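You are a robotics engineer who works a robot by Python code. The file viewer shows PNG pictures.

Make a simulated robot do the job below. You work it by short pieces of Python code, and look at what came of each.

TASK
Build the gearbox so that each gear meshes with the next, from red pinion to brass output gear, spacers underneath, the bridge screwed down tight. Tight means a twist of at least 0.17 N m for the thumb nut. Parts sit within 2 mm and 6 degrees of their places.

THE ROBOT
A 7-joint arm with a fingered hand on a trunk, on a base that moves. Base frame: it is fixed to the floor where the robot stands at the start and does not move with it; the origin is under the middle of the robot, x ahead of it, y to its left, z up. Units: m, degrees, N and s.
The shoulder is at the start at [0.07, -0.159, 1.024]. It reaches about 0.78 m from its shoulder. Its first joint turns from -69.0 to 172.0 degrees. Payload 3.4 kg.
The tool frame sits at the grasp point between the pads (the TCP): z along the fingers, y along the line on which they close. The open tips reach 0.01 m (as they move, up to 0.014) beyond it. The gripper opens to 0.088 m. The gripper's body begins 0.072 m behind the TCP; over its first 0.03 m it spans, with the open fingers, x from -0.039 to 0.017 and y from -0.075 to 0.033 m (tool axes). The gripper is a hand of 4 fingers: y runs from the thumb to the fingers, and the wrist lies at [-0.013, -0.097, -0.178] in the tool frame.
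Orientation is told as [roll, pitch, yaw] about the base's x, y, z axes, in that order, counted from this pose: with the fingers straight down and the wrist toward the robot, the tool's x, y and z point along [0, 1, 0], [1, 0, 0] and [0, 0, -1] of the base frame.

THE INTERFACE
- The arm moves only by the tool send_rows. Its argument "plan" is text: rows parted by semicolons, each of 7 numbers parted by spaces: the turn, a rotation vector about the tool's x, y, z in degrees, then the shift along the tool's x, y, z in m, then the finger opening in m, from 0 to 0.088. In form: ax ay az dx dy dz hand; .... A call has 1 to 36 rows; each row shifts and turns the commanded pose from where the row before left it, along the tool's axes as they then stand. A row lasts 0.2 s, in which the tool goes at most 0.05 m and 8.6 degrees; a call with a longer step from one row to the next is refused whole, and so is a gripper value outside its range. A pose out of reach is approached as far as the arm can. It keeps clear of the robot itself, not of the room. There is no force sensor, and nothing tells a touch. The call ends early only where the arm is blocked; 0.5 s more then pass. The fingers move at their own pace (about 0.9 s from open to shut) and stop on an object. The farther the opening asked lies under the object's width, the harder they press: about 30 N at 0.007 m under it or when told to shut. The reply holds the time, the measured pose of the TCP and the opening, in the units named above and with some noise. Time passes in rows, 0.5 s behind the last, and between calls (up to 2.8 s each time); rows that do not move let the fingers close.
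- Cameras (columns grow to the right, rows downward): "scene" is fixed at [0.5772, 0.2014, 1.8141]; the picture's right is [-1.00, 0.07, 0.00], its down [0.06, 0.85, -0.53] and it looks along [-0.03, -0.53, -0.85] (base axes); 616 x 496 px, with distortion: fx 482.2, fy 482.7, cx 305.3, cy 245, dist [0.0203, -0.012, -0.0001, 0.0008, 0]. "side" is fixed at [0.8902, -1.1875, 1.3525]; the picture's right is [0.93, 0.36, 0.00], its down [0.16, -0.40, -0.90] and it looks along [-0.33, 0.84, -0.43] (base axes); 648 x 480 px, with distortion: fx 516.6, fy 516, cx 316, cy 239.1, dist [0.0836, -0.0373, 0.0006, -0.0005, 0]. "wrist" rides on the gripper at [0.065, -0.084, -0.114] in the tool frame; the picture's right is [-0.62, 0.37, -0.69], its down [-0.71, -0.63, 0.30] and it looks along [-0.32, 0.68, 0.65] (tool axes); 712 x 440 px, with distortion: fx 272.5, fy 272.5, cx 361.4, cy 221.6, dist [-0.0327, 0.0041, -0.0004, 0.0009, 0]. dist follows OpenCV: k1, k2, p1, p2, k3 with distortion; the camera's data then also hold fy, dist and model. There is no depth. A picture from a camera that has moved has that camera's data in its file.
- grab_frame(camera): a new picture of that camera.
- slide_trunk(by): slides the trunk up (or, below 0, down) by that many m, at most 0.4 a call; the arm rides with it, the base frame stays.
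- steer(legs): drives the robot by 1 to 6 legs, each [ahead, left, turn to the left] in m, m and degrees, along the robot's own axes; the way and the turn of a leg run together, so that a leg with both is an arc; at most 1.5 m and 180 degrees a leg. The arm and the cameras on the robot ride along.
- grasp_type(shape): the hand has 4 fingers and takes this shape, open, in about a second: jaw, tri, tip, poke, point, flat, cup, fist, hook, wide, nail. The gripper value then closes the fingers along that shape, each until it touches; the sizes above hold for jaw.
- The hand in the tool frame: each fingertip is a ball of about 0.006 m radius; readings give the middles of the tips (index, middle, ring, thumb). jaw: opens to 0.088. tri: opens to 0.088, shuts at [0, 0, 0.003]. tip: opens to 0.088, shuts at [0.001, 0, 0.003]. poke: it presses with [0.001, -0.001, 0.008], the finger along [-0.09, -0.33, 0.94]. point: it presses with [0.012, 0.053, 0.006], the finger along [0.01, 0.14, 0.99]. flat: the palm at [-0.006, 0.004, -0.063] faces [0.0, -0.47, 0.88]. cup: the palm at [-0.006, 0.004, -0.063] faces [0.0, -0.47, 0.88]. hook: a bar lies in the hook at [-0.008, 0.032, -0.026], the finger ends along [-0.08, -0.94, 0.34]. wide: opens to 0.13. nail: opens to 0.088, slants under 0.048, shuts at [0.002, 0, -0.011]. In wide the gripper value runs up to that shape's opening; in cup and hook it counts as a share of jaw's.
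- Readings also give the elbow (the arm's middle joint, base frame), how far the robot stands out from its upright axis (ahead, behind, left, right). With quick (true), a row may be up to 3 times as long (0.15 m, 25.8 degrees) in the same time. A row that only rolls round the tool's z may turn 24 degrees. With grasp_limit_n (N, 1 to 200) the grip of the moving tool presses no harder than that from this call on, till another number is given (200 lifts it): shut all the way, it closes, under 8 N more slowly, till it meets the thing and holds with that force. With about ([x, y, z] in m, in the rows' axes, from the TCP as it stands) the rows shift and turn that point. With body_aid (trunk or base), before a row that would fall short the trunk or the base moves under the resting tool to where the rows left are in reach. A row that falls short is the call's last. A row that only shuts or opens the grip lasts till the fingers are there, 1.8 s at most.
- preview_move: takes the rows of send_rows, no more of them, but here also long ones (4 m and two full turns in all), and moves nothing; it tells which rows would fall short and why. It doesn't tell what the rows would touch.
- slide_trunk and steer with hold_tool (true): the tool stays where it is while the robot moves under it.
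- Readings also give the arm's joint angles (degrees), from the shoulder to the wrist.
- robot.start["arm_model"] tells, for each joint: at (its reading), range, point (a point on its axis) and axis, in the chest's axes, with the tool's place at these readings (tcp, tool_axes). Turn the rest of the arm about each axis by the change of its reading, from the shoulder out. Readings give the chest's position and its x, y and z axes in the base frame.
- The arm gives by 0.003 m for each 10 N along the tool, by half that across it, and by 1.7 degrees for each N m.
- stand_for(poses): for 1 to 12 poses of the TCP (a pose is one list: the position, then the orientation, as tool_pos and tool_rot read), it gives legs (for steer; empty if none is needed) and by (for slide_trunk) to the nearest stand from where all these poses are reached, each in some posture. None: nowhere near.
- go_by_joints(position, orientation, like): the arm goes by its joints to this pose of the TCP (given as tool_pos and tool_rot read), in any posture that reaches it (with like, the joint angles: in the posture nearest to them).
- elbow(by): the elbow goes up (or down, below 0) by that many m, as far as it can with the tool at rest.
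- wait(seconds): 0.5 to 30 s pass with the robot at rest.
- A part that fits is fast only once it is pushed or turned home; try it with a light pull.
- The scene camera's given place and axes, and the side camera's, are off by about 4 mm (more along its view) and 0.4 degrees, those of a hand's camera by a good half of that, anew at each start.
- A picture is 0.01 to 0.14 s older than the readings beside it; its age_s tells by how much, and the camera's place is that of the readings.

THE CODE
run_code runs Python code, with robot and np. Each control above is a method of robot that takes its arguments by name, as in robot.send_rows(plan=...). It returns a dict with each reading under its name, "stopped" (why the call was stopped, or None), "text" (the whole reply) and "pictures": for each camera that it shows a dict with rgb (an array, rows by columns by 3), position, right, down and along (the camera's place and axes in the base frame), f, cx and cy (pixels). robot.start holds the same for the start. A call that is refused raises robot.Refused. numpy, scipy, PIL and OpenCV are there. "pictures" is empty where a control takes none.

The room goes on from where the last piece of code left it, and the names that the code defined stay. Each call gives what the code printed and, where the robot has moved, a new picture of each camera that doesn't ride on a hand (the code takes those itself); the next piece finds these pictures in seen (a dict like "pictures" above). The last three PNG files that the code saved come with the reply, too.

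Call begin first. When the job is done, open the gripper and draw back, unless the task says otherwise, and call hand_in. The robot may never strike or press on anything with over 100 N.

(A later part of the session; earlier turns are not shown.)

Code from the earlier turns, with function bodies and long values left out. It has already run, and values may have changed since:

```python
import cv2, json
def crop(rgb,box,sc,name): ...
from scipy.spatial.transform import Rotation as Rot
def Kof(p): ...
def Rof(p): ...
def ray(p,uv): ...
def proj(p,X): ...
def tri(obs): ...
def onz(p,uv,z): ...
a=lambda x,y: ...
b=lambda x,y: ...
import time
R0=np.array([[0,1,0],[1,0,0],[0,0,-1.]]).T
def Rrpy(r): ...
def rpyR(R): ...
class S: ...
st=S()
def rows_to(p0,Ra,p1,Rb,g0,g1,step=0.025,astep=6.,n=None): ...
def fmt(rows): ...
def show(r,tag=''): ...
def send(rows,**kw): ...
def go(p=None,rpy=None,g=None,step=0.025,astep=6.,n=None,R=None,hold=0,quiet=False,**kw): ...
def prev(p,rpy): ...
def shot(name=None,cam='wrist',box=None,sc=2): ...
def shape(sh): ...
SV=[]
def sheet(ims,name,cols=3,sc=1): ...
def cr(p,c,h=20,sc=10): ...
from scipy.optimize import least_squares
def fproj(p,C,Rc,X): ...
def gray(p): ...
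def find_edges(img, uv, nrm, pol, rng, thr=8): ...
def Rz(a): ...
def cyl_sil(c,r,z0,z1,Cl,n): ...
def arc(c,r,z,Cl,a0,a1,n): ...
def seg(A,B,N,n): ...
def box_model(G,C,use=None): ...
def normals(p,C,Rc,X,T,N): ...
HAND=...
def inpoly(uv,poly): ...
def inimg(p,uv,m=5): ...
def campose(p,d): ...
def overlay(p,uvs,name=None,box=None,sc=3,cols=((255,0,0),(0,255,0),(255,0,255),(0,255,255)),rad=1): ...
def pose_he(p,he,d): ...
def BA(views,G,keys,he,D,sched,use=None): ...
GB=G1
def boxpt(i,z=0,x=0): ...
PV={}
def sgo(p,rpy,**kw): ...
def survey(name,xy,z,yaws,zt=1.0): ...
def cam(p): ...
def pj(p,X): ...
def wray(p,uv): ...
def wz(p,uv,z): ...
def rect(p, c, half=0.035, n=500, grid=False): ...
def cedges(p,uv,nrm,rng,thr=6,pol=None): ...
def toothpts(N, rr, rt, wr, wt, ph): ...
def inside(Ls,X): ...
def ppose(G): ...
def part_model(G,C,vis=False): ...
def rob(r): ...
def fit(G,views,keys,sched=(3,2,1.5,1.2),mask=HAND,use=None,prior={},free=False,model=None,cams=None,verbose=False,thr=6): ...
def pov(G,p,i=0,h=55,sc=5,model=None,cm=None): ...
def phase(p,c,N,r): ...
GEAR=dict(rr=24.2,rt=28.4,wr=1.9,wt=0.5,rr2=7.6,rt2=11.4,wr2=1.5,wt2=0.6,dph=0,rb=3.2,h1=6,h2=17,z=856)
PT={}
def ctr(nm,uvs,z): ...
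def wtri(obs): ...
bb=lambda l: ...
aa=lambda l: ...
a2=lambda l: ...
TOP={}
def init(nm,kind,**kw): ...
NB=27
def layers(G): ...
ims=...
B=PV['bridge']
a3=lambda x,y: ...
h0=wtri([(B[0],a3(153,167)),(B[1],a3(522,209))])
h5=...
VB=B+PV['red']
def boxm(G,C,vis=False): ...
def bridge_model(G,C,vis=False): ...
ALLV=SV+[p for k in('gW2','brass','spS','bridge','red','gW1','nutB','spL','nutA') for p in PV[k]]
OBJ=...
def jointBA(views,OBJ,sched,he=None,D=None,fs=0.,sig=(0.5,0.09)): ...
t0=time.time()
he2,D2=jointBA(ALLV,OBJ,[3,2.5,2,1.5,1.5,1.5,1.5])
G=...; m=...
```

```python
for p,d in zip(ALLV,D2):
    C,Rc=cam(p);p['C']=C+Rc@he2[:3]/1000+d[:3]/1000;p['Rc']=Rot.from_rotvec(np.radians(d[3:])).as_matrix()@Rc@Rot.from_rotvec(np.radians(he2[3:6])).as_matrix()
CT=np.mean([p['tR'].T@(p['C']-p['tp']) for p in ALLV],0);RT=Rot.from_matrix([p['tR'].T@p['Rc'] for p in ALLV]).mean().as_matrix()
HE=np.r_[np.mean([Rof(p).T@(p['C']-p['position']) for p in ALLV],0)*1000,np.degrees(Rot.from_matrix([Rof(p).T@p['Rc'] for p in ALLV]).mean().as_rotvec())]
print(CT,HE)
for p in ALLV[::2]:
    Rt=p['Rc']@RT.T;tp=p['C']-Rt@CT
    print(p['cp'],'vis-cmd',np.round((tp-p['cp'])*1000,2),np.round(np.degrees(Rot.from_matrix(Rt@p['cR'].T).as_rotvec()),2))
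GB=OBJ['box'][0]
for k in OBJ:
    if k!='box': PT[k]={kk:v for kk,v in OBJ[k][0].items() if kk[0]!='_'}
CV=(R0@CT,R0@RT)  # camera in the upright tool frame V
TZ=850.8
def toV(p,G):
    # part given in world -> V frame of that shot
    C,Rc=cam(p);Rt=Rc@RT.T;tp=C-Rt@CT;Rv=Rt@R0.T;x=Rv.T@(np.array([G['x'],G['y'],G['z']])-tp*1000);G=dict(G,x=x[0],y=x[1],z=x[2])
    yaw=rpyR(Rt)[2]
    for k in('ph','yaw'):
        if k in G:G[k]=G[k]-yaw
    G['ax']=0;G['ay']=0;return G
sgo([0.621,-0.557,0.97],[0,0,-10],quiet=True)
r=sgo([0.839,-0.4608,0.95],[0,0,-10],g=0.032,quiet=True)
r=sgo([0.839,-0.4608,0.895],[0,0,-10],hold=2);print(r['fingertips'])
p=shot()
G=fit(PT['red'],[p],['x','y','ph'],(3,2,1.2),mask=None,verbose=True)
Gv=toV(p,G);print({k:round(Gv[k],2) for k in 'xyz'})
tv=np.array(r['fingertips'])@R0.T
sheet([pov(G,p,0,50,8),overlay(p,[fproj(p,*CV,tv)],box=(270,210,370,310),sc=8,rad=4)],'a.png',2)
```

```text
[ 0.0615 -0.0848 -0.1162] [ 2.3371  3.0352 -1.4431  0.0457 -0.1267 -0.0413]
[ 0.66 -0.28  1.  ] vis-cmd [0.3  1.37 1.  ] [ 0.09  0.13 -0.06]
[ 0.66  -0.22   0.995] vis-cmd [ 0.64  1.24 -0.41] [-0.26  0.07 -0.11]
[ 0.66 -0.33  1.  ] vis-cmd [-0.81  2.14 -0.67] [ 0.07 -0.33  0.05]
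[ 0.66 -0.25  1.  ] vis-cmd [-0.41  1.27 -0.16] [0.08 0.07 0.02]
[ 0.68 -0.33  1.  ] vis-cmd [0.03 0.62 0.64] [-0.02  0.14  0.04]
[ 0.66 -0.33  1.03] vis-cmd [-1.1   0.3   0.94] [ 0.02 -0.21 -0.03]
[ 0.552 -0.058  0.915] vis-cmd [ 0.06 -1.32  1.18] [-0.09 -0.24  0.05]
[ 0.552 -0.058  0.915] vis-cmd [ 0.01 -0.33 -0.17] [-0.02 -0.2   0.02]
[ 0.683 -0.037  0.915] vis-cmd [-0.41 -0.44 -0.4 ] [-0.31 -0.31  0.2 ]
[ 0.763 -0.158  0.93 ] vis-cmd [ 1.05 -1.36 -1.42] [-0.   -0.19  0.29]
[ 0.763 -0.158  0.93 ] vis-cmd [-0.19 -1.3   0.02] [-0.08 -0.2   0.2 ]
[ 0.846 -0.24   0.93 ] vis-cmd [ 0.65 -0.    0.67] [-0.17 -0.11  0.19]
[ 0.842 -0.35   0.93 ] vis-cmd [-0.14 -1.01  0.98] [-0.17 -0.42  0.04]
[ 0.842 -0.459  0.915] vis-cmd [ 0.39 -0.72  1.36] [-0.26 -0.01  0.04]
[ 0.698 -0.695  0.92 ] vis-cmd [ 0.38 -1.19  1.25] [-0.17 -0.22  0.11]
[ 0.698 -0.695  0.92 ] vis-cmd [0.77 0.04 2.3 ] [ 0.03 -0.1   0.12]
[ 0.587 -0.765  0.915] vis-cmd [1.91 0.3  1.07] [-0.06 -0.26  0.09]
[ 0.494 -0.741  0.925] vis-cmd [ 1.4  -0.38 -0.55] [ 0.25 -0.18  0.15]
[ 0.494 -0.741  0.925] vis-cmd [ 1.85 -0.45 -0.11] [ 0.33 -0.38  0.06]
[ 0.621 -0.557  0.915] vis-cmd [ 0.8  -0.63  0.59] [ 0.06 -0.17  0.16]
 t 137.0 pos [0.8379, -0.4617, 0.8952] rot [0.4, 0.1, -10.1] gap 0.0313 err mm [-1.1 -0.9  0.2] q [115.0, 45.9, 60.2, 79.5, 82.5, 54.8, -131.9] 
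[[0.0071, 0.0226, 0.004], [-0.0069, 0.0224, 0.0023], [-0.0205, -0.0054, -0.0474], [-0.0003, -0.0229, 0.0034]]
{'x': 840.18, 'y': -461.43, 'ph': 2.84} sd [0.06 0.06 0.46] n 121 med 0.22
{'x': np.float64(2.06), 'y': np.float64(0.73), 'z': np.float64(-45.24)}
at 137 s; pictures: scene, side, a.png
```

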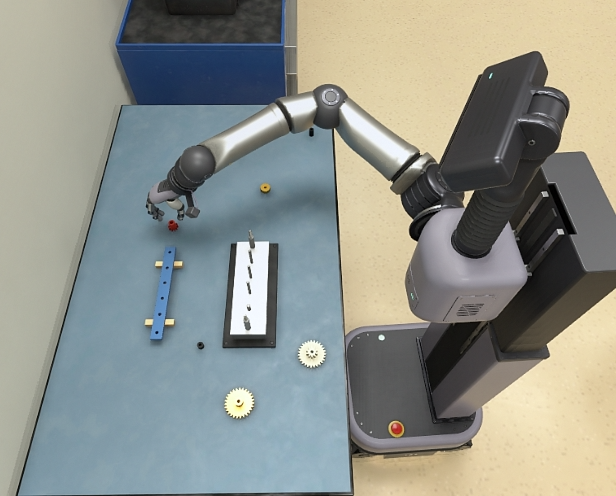

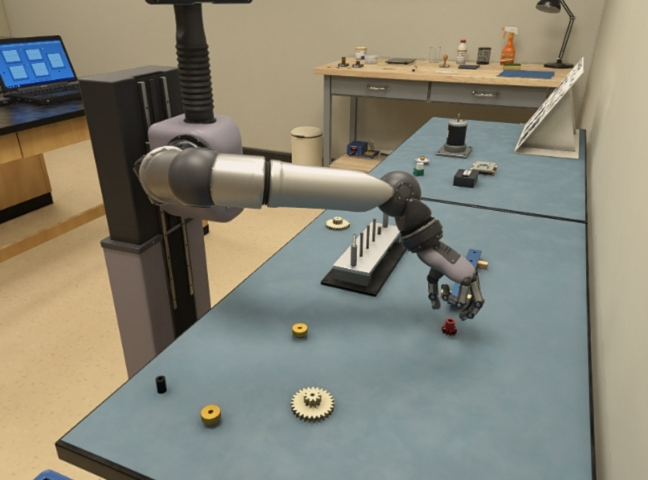

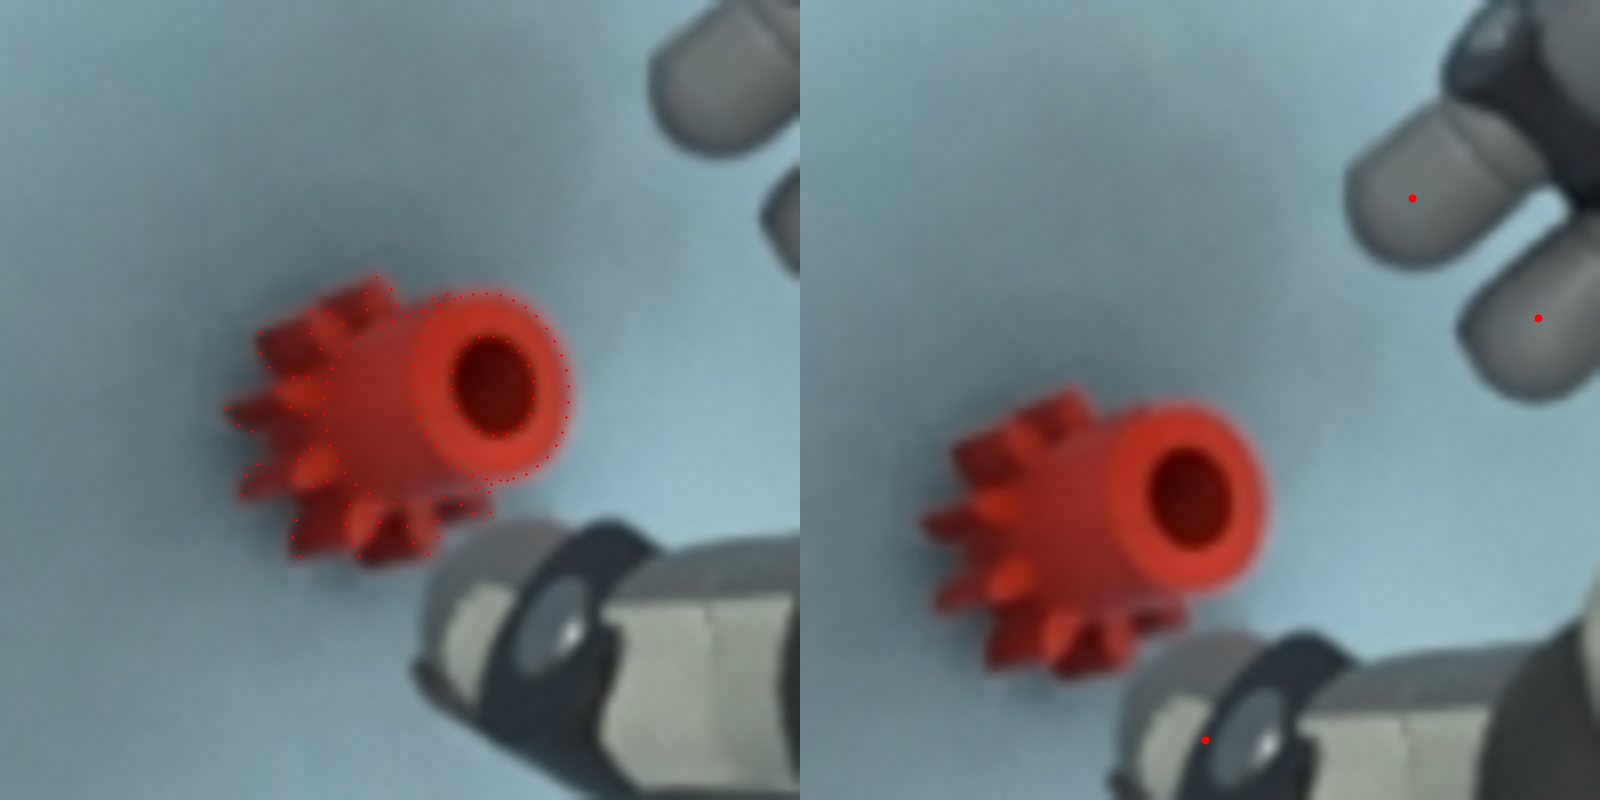

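```python
def mv(d,dyaw=0,**kw):
    Rv=st.R@R0.T;kw.setdefault('hold',2)
    return go(st.p+Rv@np.array(d,float)/1000,R=Rz(np.radians(dyaw))@st.R,**kw)
def fingermask(p,rt=8.0,rf=7.0,nf=2):
    # polygons of thumb and fingers in the wrist picture, from the fingertip readings
    tv=p['tips']@R0.T;uv=fproj(p,*CV,tv);dist=np.linalg.norm(tv-CV[0],axis=1);ms=[];a=np.radians(np.arange(0,360,20));cir=np.stack([np.cos(a),np.sin(a)],1)
    r=rt/1000*272.5/dist[3];c=uv[3];ms.append(cv2.convexHull(np.r_[c+r*cir,c+[12,-1]+1.15*r*cir,c+[45,3]+1.5*r*cir].astype(np.float32)).reshape(-1,2))
    ms.append(np.array([(368,280),(380,252),(420,222),(712,220),(712,440),(520,440),(465,310),(385,335)],np.float32))
    return ms
r=mv([1.06,0.73,-26.7],step=0.008);p=shot()
G=fit(PT['red'],[p],['x','y','ph'],(3,2,1.2),mask=fingermask(p),verbose=True)
Gv=toV(p,G);print({k:round(Gv[k],2) for k in 'xyz'},r['fingertips'])
sheet([pov(G,p,0,50,8),overlay(p,fingermask(p),box=(290,210,390,310),sc=8,rad=2)],'a.png',2)
```

```text
t 138.2 pos [0.8387, -0.4596, 0.8696] rot [0.4, 0.1, -10.1] gap 0.0313 err mm [-1.5  0.7  1.3] q [112.7, 45.6, 58.9, 79.8, 80.4, 51.8, -129.7] 
{'x': 840.24, 'y': -460.96, 'ph': 3.47} sd [0.07 0.07 0.61] n 106 med 0.43
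{'x': np.float64(1.22), 'y': np.float64(-0.38), 'z': np.float64(-19.14)} [[0.0071, 0.0226, 0.004], [-0.0069, 0.0224, 0.0023], [-0.0205, -0.0054, -0.0474], [-0.0003, -0.0229, 0.0034]]
at 138 s; pictures: scene, side, a.png
```

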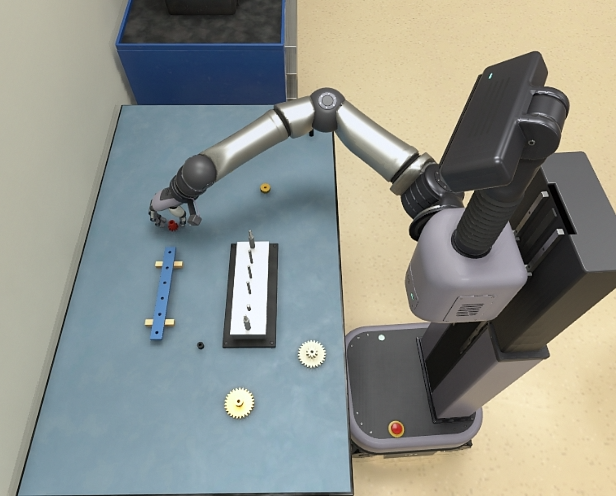

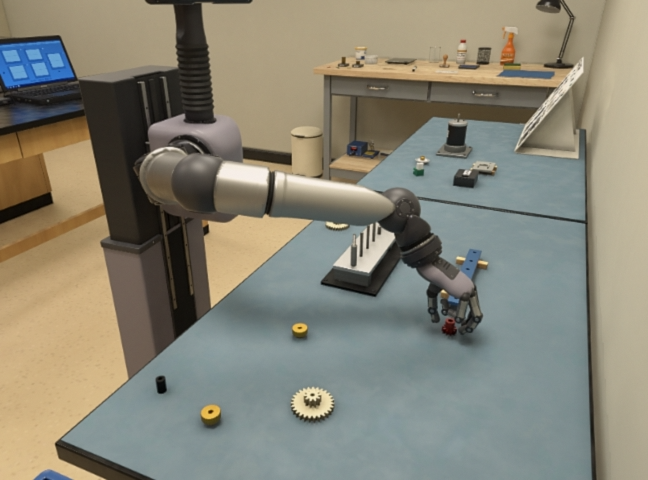

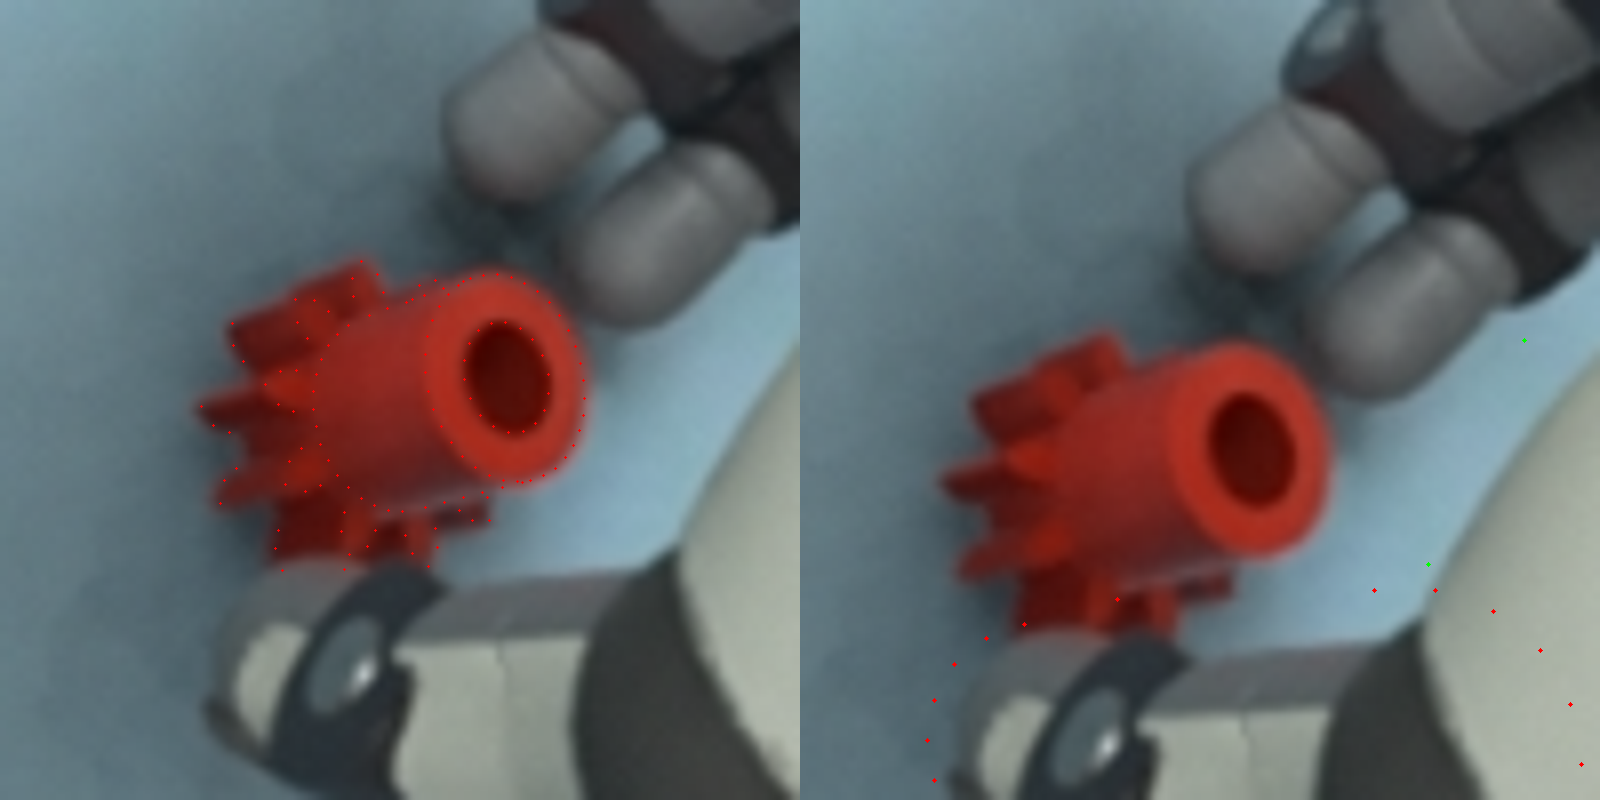

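```python
pre=p;GvPre=Gv
r=go(g=0.018,quiet=True)
r=go(g=0.0,grasp_limit_n=6,hold=3);print(r['fingertips']);p1=shot()
r=go(g=0.0,grasp_limit_n=12,hold=3);print(r['fingertips']);p2=shot()
def vfit(Gv,p,keys,prior={},sched=(3,2,1.5,1.2),**kw):
    ps=p if isinstance(p,list) else [p]
    kw.setdefault('mask',fingermask(ps[0]))
    G=fit(Gv,ps,keys,sched,cams=[CV]*len(ps),prior=prior,verbose=True,**kw);return G
ims=[]
for p in(pre,p1,p2):
    G=vfit(Gv,p,['x','y','ph','ax','ay']);ims.append(pov(G,p,0,40,7,cm=CV))
sheet(ims,'a.png',3)
```

```text
t 141.0 pos [0.8387, -0.4596, 0.8693] rot [0.4, 0.1, -10.1] gap 0.008 err mm [-1.5  0.7  1. ] q [112.6, 45.6, 58.9, 79.8, 80.4, 51.8, -129.6] 
[[0.0072, 0.009, 0.0025], [-0.0073, 0.0088, 0.0033], [-0.0213, -0.0065, -0.0512], [-0.0002, -0.0117, 0.0012]]
 t 141.9 pos [0.8387, -0.4598, 0.8696] rot [0.4, 0.1, -10.1] gap 0.0063 err mm [-1.5  0.5  1.3] q [112.7, 45.6, 58.9, 79.8, 80.4, 51.8, -129.6] 
[[0.0078, 0.0079, 0.0027], [-0.0073, 0.0088, 0.0033], [-0.021, -0.0033, -0.0545], [0.0002, -0.0097, 0.0018]]
{'x': 1.28, 'y': -0.21, 'ph': 14.17, 'ax': 0.13, 'ay': -0.25} sd [0.19 0.17 0.85 0.56 0.57] n 104 med 0.40
{'x': 0.77, 'y': -1.13, 'ph': 13.01, 'ax': -0.36, 'ay': 2.62} sd [0.3  0.21 1.36 0.71 1.09] n 60 med 0.32
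{'x': 0.4, 'y': -0.99, 'ph': 13.49, 'ax': 0.02, 'ay': 6.09} sd [0.29 0.25 1.46 0.83 1.25] n 57 med 0.46
at 142 s; pictures: scene, side, a.png
```

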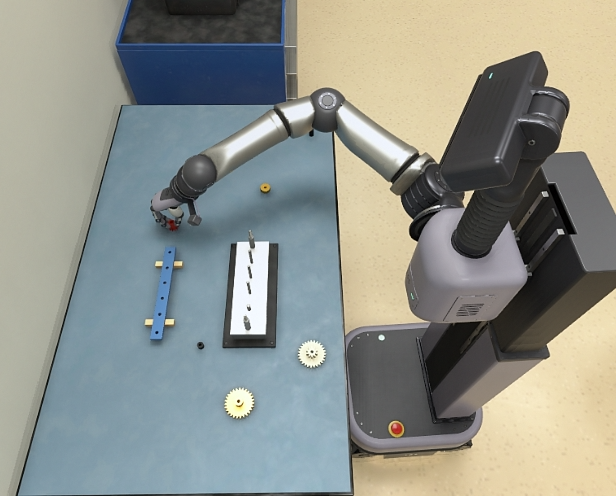

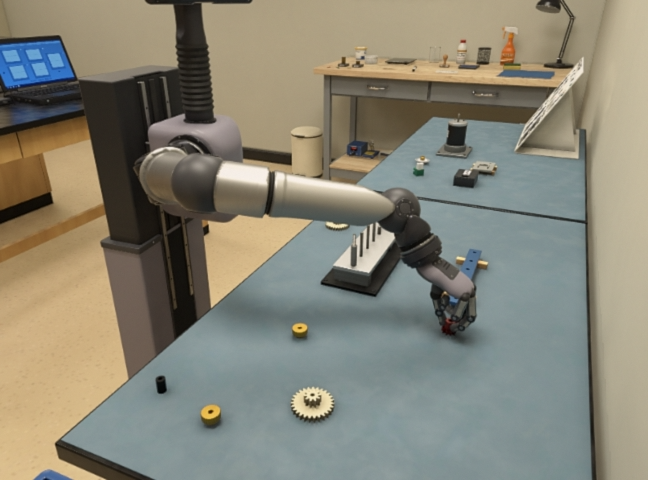

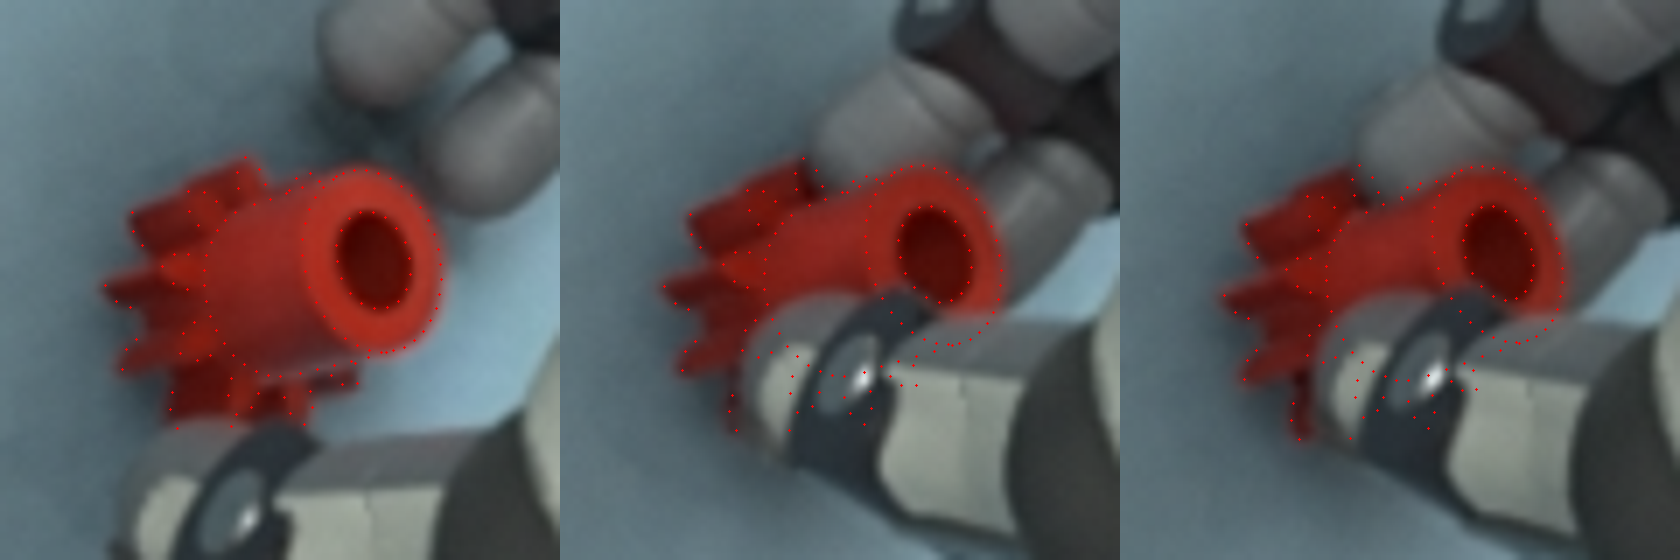

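```python
r=go(g=0.011,hold=2);r=go(g=0.019,hold=2);p0=shot()
G0=vfit(Gv,p0,['x','y','ph','ax','ay'])
r=go(g=0.0,grasp_limit_n=3.5,hold=4);print(r['fingertips']);p1=shot()
G1=vfit(G0,p1,['x','y','ph','ax','ay'])
r=mv([0,0,20],step=0.005);print(r['fingertips']);p2=shot();p3=shot()
G2=vfit(G1,[p2,p3],['x','y','z','ph','ax','ay'],prior={'z':0.5})
sheet([pov(G0,p0,0,40,7,cm=CV),pov(G1,p1,0,40,7,cm=CV),pov(G2,p2,0,40,7,cm=CV)],'a.png',3)
```

```text
t 142.9 pos [0.8387, -0.4596, 0.8693] rot [0.4, 0.1, -10.1] gap 0.0107 err mm [-1.5  0.7  1. ] q [112.6, 45.6, 58.9, 79.8, 80.4, 51.8, -129.6] 
 t 144.2 pos [0.8387, -0.4596, 0.8694] rot [0.4, 0.1, -10.1] gap 0.0192 err mm [-1.5  0.7  1.1] q [112.6, 45.6, 58.9, 79.8, 80.4, 51.8, -129.6] 
{'x': 1.46, 'y': -0.67, 'ph': 17.83, 'ax': -0.03, 'ay': -0.09} sd [0.26 0.2  1.27 0.66 0.81] n 72 med 0.33
 t 146.1 pos [0.8386, -0.4596, 0.8696] rot [0.4, 0.1, -10.1] gap 0.0047 err mm [-1.6  0.7  1.3] q [112.7, 45.6, 58.9, 79.8, 80.4, 51.8, -129.6] 
[[0.0083, 0.0076, 0.004], [-0.0067, 0.0076, 0.0036], [-0.0209, -0.0051, -0.0522], [-0.0002, -0.012, 0.0035]]
{'x': -0.12, 'y': -0.41, 'ph': 13.97, 'ax': 0.02, 'ay': 1.71} sd [0.31 0.21 1.37 0.7  1.07] n 62 med 0.33
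 t 147.3 pos [0.8396, -0.4609, 0.89] rot [0.4, 0.1, -10.1] gap 0.0043 err mm [-0.6 -0.6  1.7] q [114.6, 45.5, 59.6, 79.3, 82.3, 53.9, -131.4] 
[[0.0083, 0.0076, 0.004], [-0.0067, 0.0076, 0.0036], [-0.0209, -0.0051, -0.0522], [-0.0002, -0.012, 0.0035]]
{'x': -0.53, 'y': 0.17, 'z': -18.78, 'ph': 14.58, 'ax': 0.65, 'ay': 1.65} sd [0.34 0.21 0.42 1.03 0.51 0.77] n 121 med 0.29
at 147 s; pictures: scene, side, a.png
```

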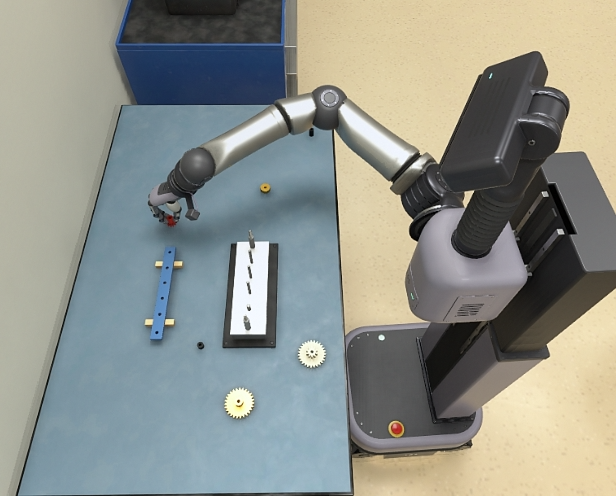

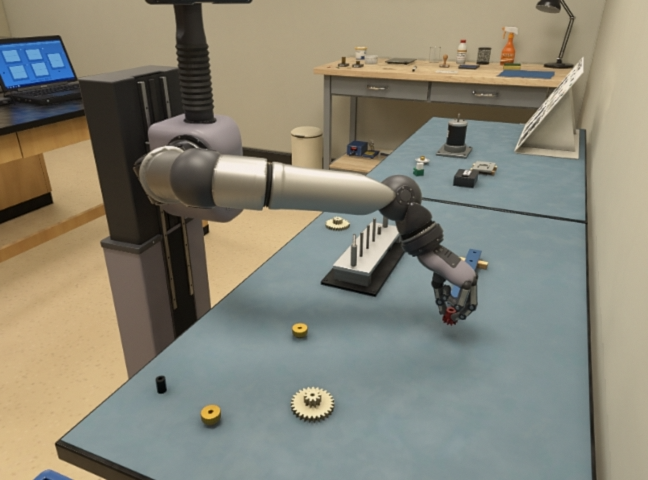

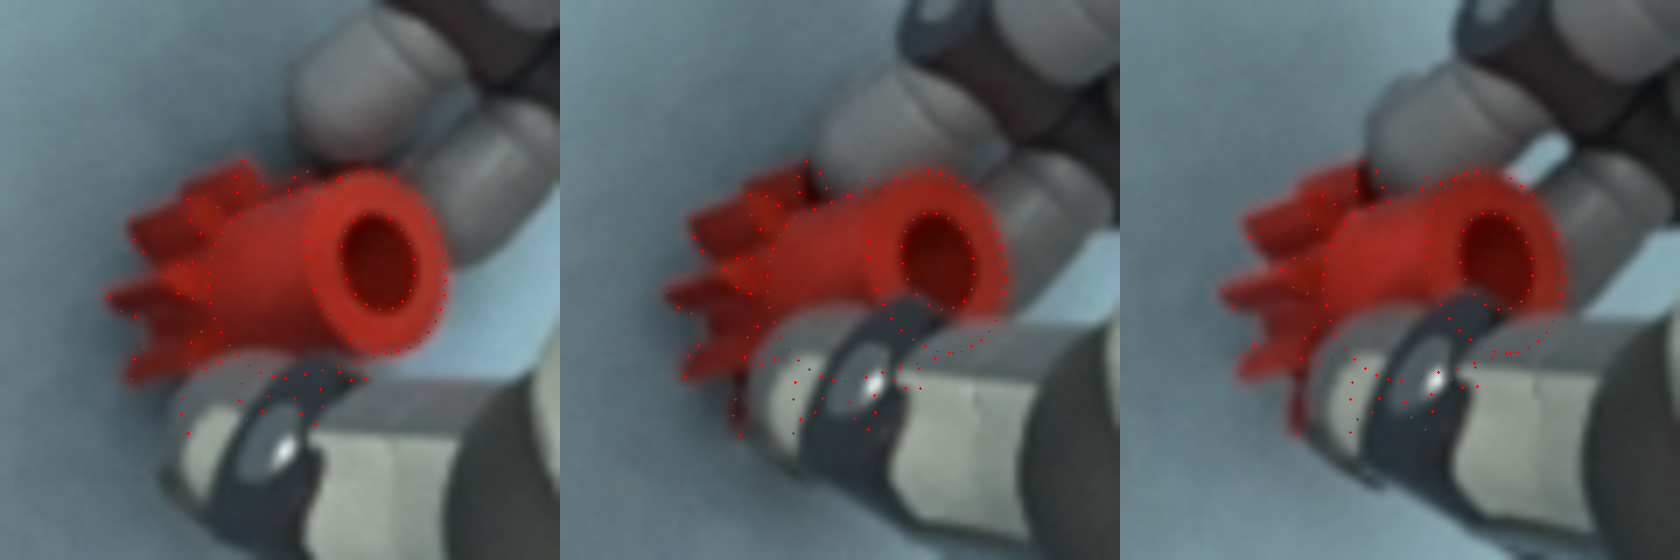

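```python
HELD=G2
def partmask(p,G,cm,grow=2.5):
    Rp,O=ppose(G);pts=[];a=np.radians(np.arange(0,360,15))
    out=[]
    for L in layers(G):
        r=L[3] if L[0]=='c' else L[5];pts=[]
        for z in L[1:3]: pts.append(np.stack([r*np.cos(a),r*np.sin(a),0*a+z],1))
        uv=fproj(p,*cm,(np.concatenate(pts)@Rp.T+O)/1000);c=uv.mean(0);d=uv-c;uv=uv+grow*d/np.linalg.norm(d,axis=1)[:,None]
        out.append(cv2.convexHull(uv.astype(np.float32)).reshape(-1,2))
    return out
PLACED={}
def handmask(p):
    tv=p['tips']@R0.T;uv=fproj(p,*CV,tv);a=np.radians(np.arange(0,360,20));cir=np.stack([np.cos(a),np.sin(a)],1)
    m=cv2.convexHull(np.r_[uv[0]+13*cir,uv[1]+13*cir,[[375,190],[440,168],[470,260],[380,265]]].astype(np.float32)).reshape(-1,2)
    return fingermask(p)+[m,np.array([(440,168),(712,200),(712,300),(420,260)],np.float32)]
def boxpose(p,masks=[],sched=(3,2,1.5),use=None,sig=(0.7,0.1),verbose=True):
    p.pop('C',None);C0,Rc0=cam(p);d=np.zeros(6)
    po=lambda d:(C0+d[:3]/1000,Rot.from_rotvec(np.radians(d[3:])).as_matrix()@Rc0)
    ms=handmask(p)+list(masks)
    for G in PLACED.values():
        if G['kind']!='bridge': ms+=partmask(p,G,(C0,Rc0),3)
        else: ms+=bridgemask(p,G,(C0,Rc0))
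    for rng in sched:
        C,Rc=po(d);X,T,N,pol,bi,tag=box_model(GB,C,use);uv,n=normals(p,C,Rc,X,T,N);uv=np.clip(uv,-2000,2000);Xc=(X-C)@Rc
        e,ok,gm=find_edges(gray(p),uv,n,pol,rng,thr=12);ok&=inimg(p,uv)&(Xc[:,2]>0.03)&(np.hypot(Xc[:,0],Xc[:,1])<1.7*Xc[:,2])
        for m in ms: ok&=~inpoly(uv,np.array(m,np.float32))
        o=least_squares(lambda d:np.r_[rob((((fproj(p,*po(d),X)-e)*n).sum(1)+bi*GB['bias'])[ok]/0.3),d/([sig[0]]*3+[sig[1]]*3)],d,max_nfev=15);d=o.x
    p['C'],p['Rc']=po(d);p['buv']=fproj(p,p['C'],p['Rc'],X)[ok]
    if verbose: print('boxpose d',np.round(d,2),'n',ok.sum(),'med %.2f'%np.median(np.abs(o.fun)))
def Vpose(p): C,Rc=cam(p);Rt=Rc@RT.T;return (C-Rt@CT)*1000,Rt@R0.T
def held_world(p,Gv):
    t,Rv=Vpose(p);Rp,O=ppose(Gv);ax=Rv@Rp[:,2]
    return t+Rv@O,ax,Gv.get('ph',0)+np.degrees(np.arctan2(Rv[1,0],Rv[0,0]))
def look(i,keys=('x','y','z','ph','ax','ay'),prior={'z':0.3},name='a.png',n=2,box=(200,170,420,370),sc=5,use=None,fuse=None,sched=(3,2,1.5,1.2)):
    global HELD
    ps=[shot() for _ in range(n)];p=ps[-1];p['rgb']=np.mean([q['rgb'] for q in ps],0).round().astype(np.uint8)
    keys=[k for k in keys if k!='ph' or HELD['kind'] in('red','white','brass')]
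    HELD=vfit(HELD,p,keys,prior=prior,use=fuse,sched=sched)
    boxpose(p,partmask(p,HELD,CV),use=use)
    O,ax,ph=held_world(p,HELD);e=O-boxpt(i)*1000
    print('bottom rel. shaft foot',np.round(e,2),'tilt xy deg',np.round(np.degrees(ax[:2]),2),'ph %.2f'%ph)
    X,T,N,pol,tag,v=part_model(HELD,CV[0],True)
    if name: overlay(p,[p['buv'],fproj(p,*CV,X)[HELD['_M'][0][2]]],name,box=box,sc=sc)
    return e,ax,ph,p
def aim(Gv,target,yaw,comp=1.0):
    # TCP pose that puts the held part upright with its bottom at target (m)
    Rp,O=ppose(Gv);Rv=Rz(np.radians(yaw))@Rot.from_rotvec(-comp*Rot.from_matrix(Rp).as_rotvec()).as_matrix()
    return np.array(target)-Rv@O/1000,Rv@R0
sgo([st.p[0],st.p[1],1.0],[0,0,-10],quiet=True)
tp,Rt=aim(HELD,boxpt(1,17+5),8)
sgo([tp[0],tp[1],1.0],rpyR(Rt),quiet=True)
sgo(tp,rpyR(Rt),step=0.012,hold=2)
e,ax,ph,p=look(1)
```

```text
t 154.7 pos [0.6591, -0.2201, 0.9346] rot [-0.3, -1.9, 8.1] gap 0.0043 err mm [-0.5 -0.6  3.8] q [128.9, 33.6, 66.5, 121.6, 77.4, 65.4, -96.5] 
{'x': -0.44, 'y': 0.34, 'z': -18.69, 'ph': 14.81, 'ax': 0.87, 'ay': 1.89} sd [0.37 0.24 0.29 1.37 0.71 1.07] n 61 med 0.30
boxpose d [ 0.46 -0.04 -0.85 -0.06 -0.1  -0.01] n 215 med 0.37
bottom rel. shaft foot [-0.38 -0.78 24.33] tilt xy deg [-0.01 -0.48] ph 22.88
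at 155 s; pictures: scene, side, a.png
```

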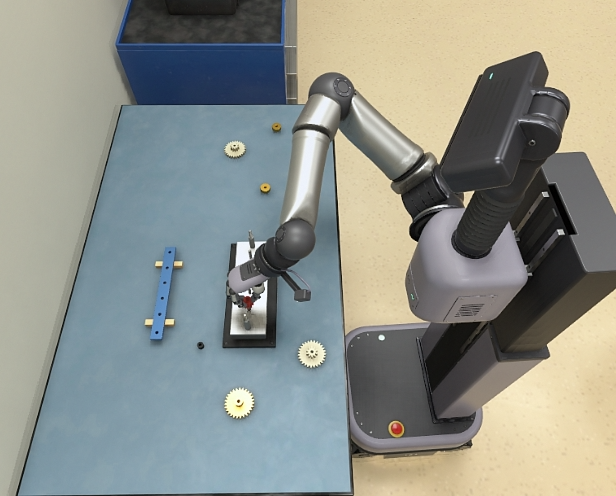

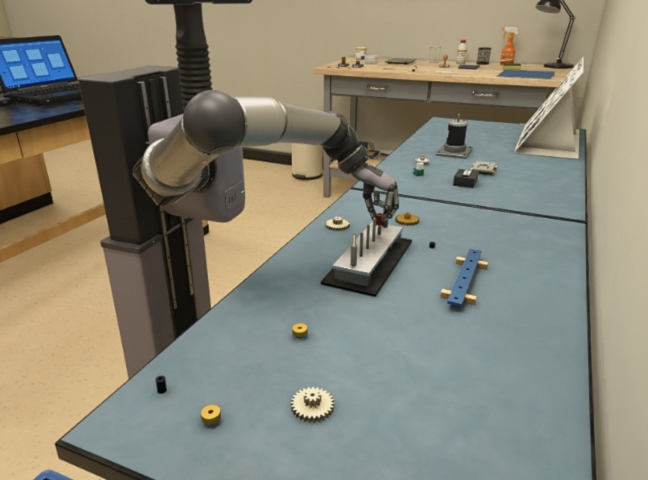

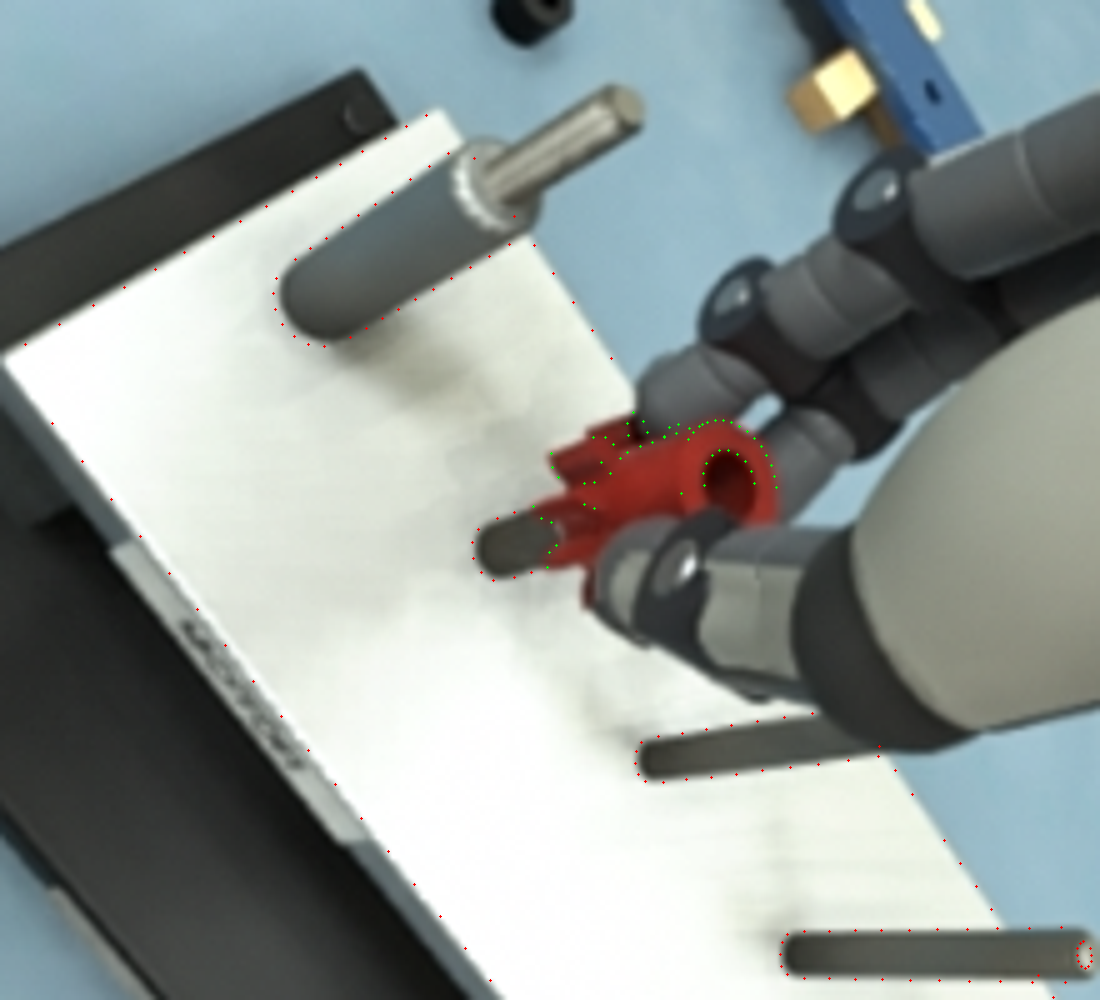

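```python
def wm(d,dyaw=0,**kw):
    kw.setdefault('hold',2);kw.setdefault('step',0.004)
    p=st.p+np.array(d,float)/1000
    if dyaw and HELD is not None:
        o=(st.R@R0.T)@ppose(HELD)[1]/1000;p=p+o-Rz(np.radians(dyaw))@o
    return go(p,R=Rz(np.radians(dyaw))@st.R,**kw)
r=robot.wait(seconds=1.5);st.last=r;show(r);print(r['chest position'])
e,ax,ph,p=look(1,name=None)
wm([-e[0],-e[1],19.5-e[2]]);print(st.last['chest position'])
e,ax,ph,p=look(1)
```

```text
t 156.2 pos [0.6598, -0.2198, 0.9339] rot [-0.3, -1.9, 8.1] gap 0.0053 err mm [ 0.2 -0.3  3.1] q [128.8, 33.5, 66.5, 121.5, 77.4, 65.4, -96.5] 
[0.2015, -0.2261, 1.0265]
{'x': 0.05, 'y': -0.48, 'z': -18.62, 'ph': 14.11, 'ax': -1.1, 'ay': 1.26} sd [0.35 0.25 0.29 1.34 0.67 0.98] n 67 med 0.32
boxpose d [-0.23  0.41 -1.2  -0.03 -0.04 -0.02] n 212 med 0.33
bottom rel. shaft foot [ 0.86 -1.12 24.07] tilt xy deg [-0.93  1.39] ph 22.16
 t 157.2 pos [0.6597, -0.2191, 0.9284] rot [-0.3, -1.9, 8.1] gap 0.0053 err mm [ 1.  -0.7  2.2] q [128.4, 33.2, 66.1, 121.7, 76.5, 65.1, -95.7] 
[0.2015, -0.2261, 1.0265]
{'x': 0.24, 'y': -0.73, 'z': -18.53, 'ph': 13.72, 'ax': -1.82, 'ay': 1.15} sd [0.36 0.24 0.29 1.39 0.64 0.98] n 65 med 0.29
boxpose d [ 0.11  0.13 -0.99 -0.06 -0.05 -0.04] n 207 med 0.31
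bottom rel. shaft foot [ 0.69 -0.29 18.94] tilt xy deg [-1.1   2.11] ph 21.78
at 157 s; pictures: scene, side, a.png
```

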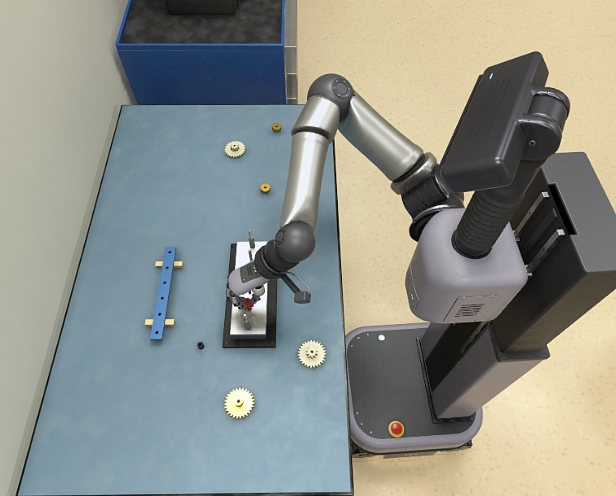

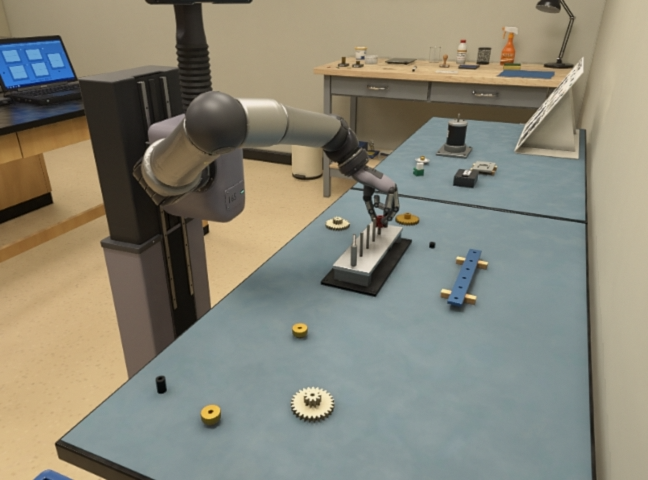

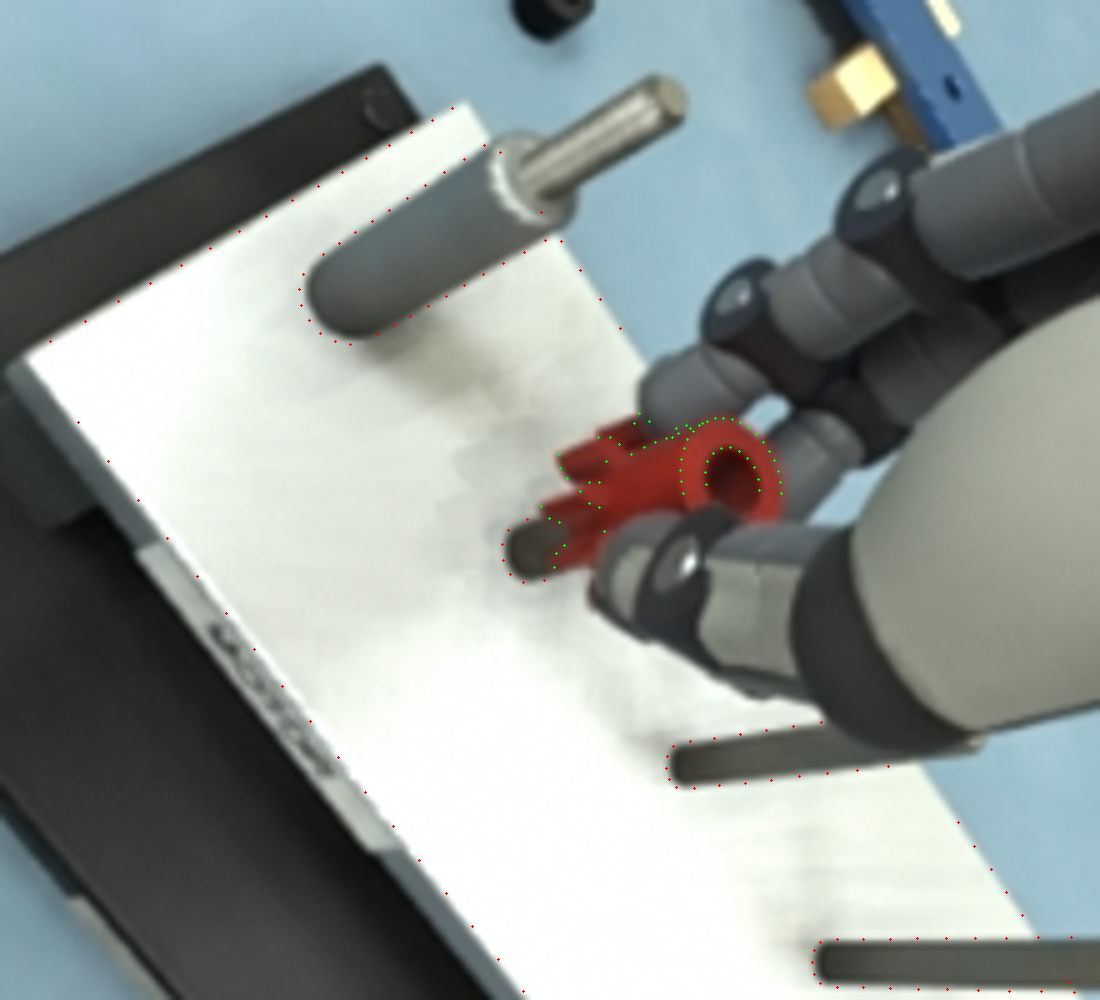

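```python
wm([-0.6,0.3,0],hold=0,quiet=True);wm([0,0,-6],step=0.001)
e,ax,ph,p=look(1,prior={'z':1.5});print(st.last['fingertips'])
```

```text
t 159.2 pos [0.6585, -0.2193, 0.9206] rot [-0.3, -1.9, 8.1] gap 0.0059 err mm [ 0.4 -1.2  0.4] q [127.9, 33.2, 65.5, 122.3, 75.3, 64.7, -94.7] 
{'x': -0.77, 'y': 0.25, 'z': -17.43, 'ph': 13.34, 'ax': 0.3, 'ay': 2.1} sd [0.57 0.39 0.88 1.18 0.71 1.11] n 58 med 0.27
boxpose d [-0.33 -0.29 -0.43 -0.07 -0.09 -0.07] n 195 med 0.34
bottom rel. shaft foot [-0.86  0.09 13.57] tilt xy deg [0.08 0.13] ph 21.39
[[0.0083, 0.0076, 0.004], [-0.0079, 0.0076, 0.0032], [-0.0209, -0.0051, -0.0522], [0.0004, -0.0113, 0.0024]]
at 159 s; pictures: scene, side, a.png
```

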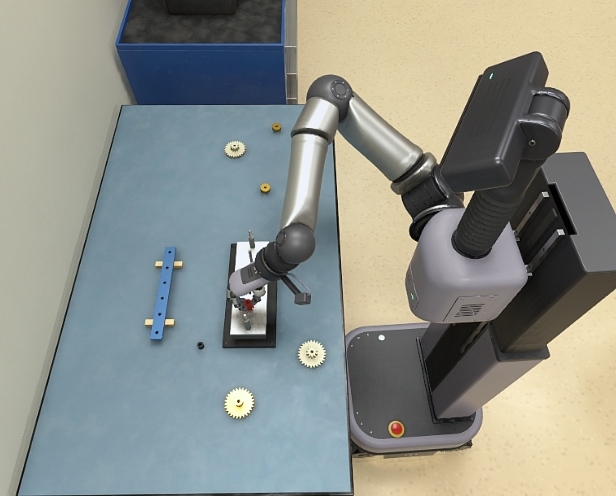

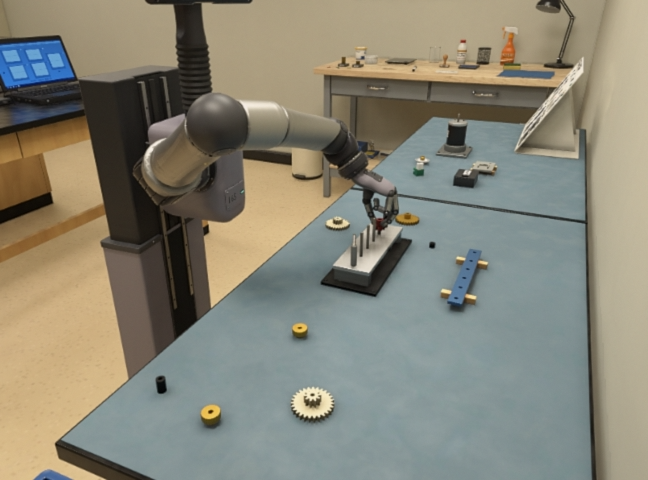

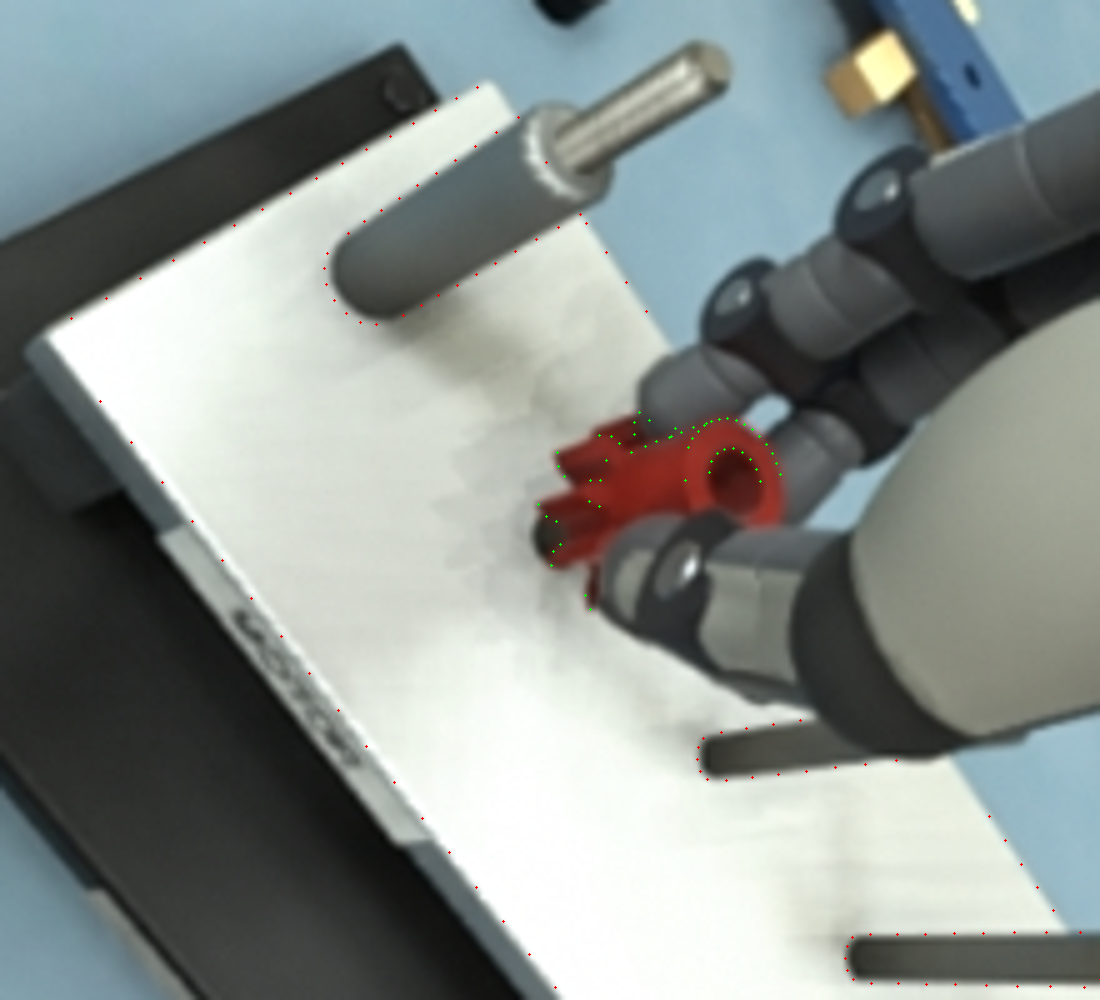

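```python
HELD['z']=-18.6
wm([0,0,-6],step=0.001)
e,ax,ph,p=look(1,prior={'z':0.7},name='a.png',box=(270,220,390,320),sc=7);print(st.last['fingertips'])
```

```text
t 160.9 pos [0.6584, -0.2181, 0.9153] rot [-0.3, -1.9, 8.1] gap 0.006 err mm [ 0.3 -0.   1.1] q [127.3, 32.8, 65.0, 122.5, 74.2, 64.4, -93.7] 
{'x': -0.26, 'y': -0.79, 'z': -18.17, 'ph': 14.13, 'ax': -1.87, 'ay': 2.44} sd [0.43 0.3  0.59 1.18 0.62 0.92] n 58 med 0.20
boxpose d [ 0.4   0.29 -0.14 -0.08 -0.11 -0.05] n 188 med 0.32
bottom rel. shaft foot [-0.23 -0.12  6.55] tilt xy deg [0.12 2.35] ph 22.16
[[0.0083, 0.0076, 0.004], [-0.0079, 0.0076, 0.0032], [-0.0209, -0.0051, -0.0522], [0.0004, -0.0113, 0.0024]]
at 161 s; pictures: scene, side, a.png
```

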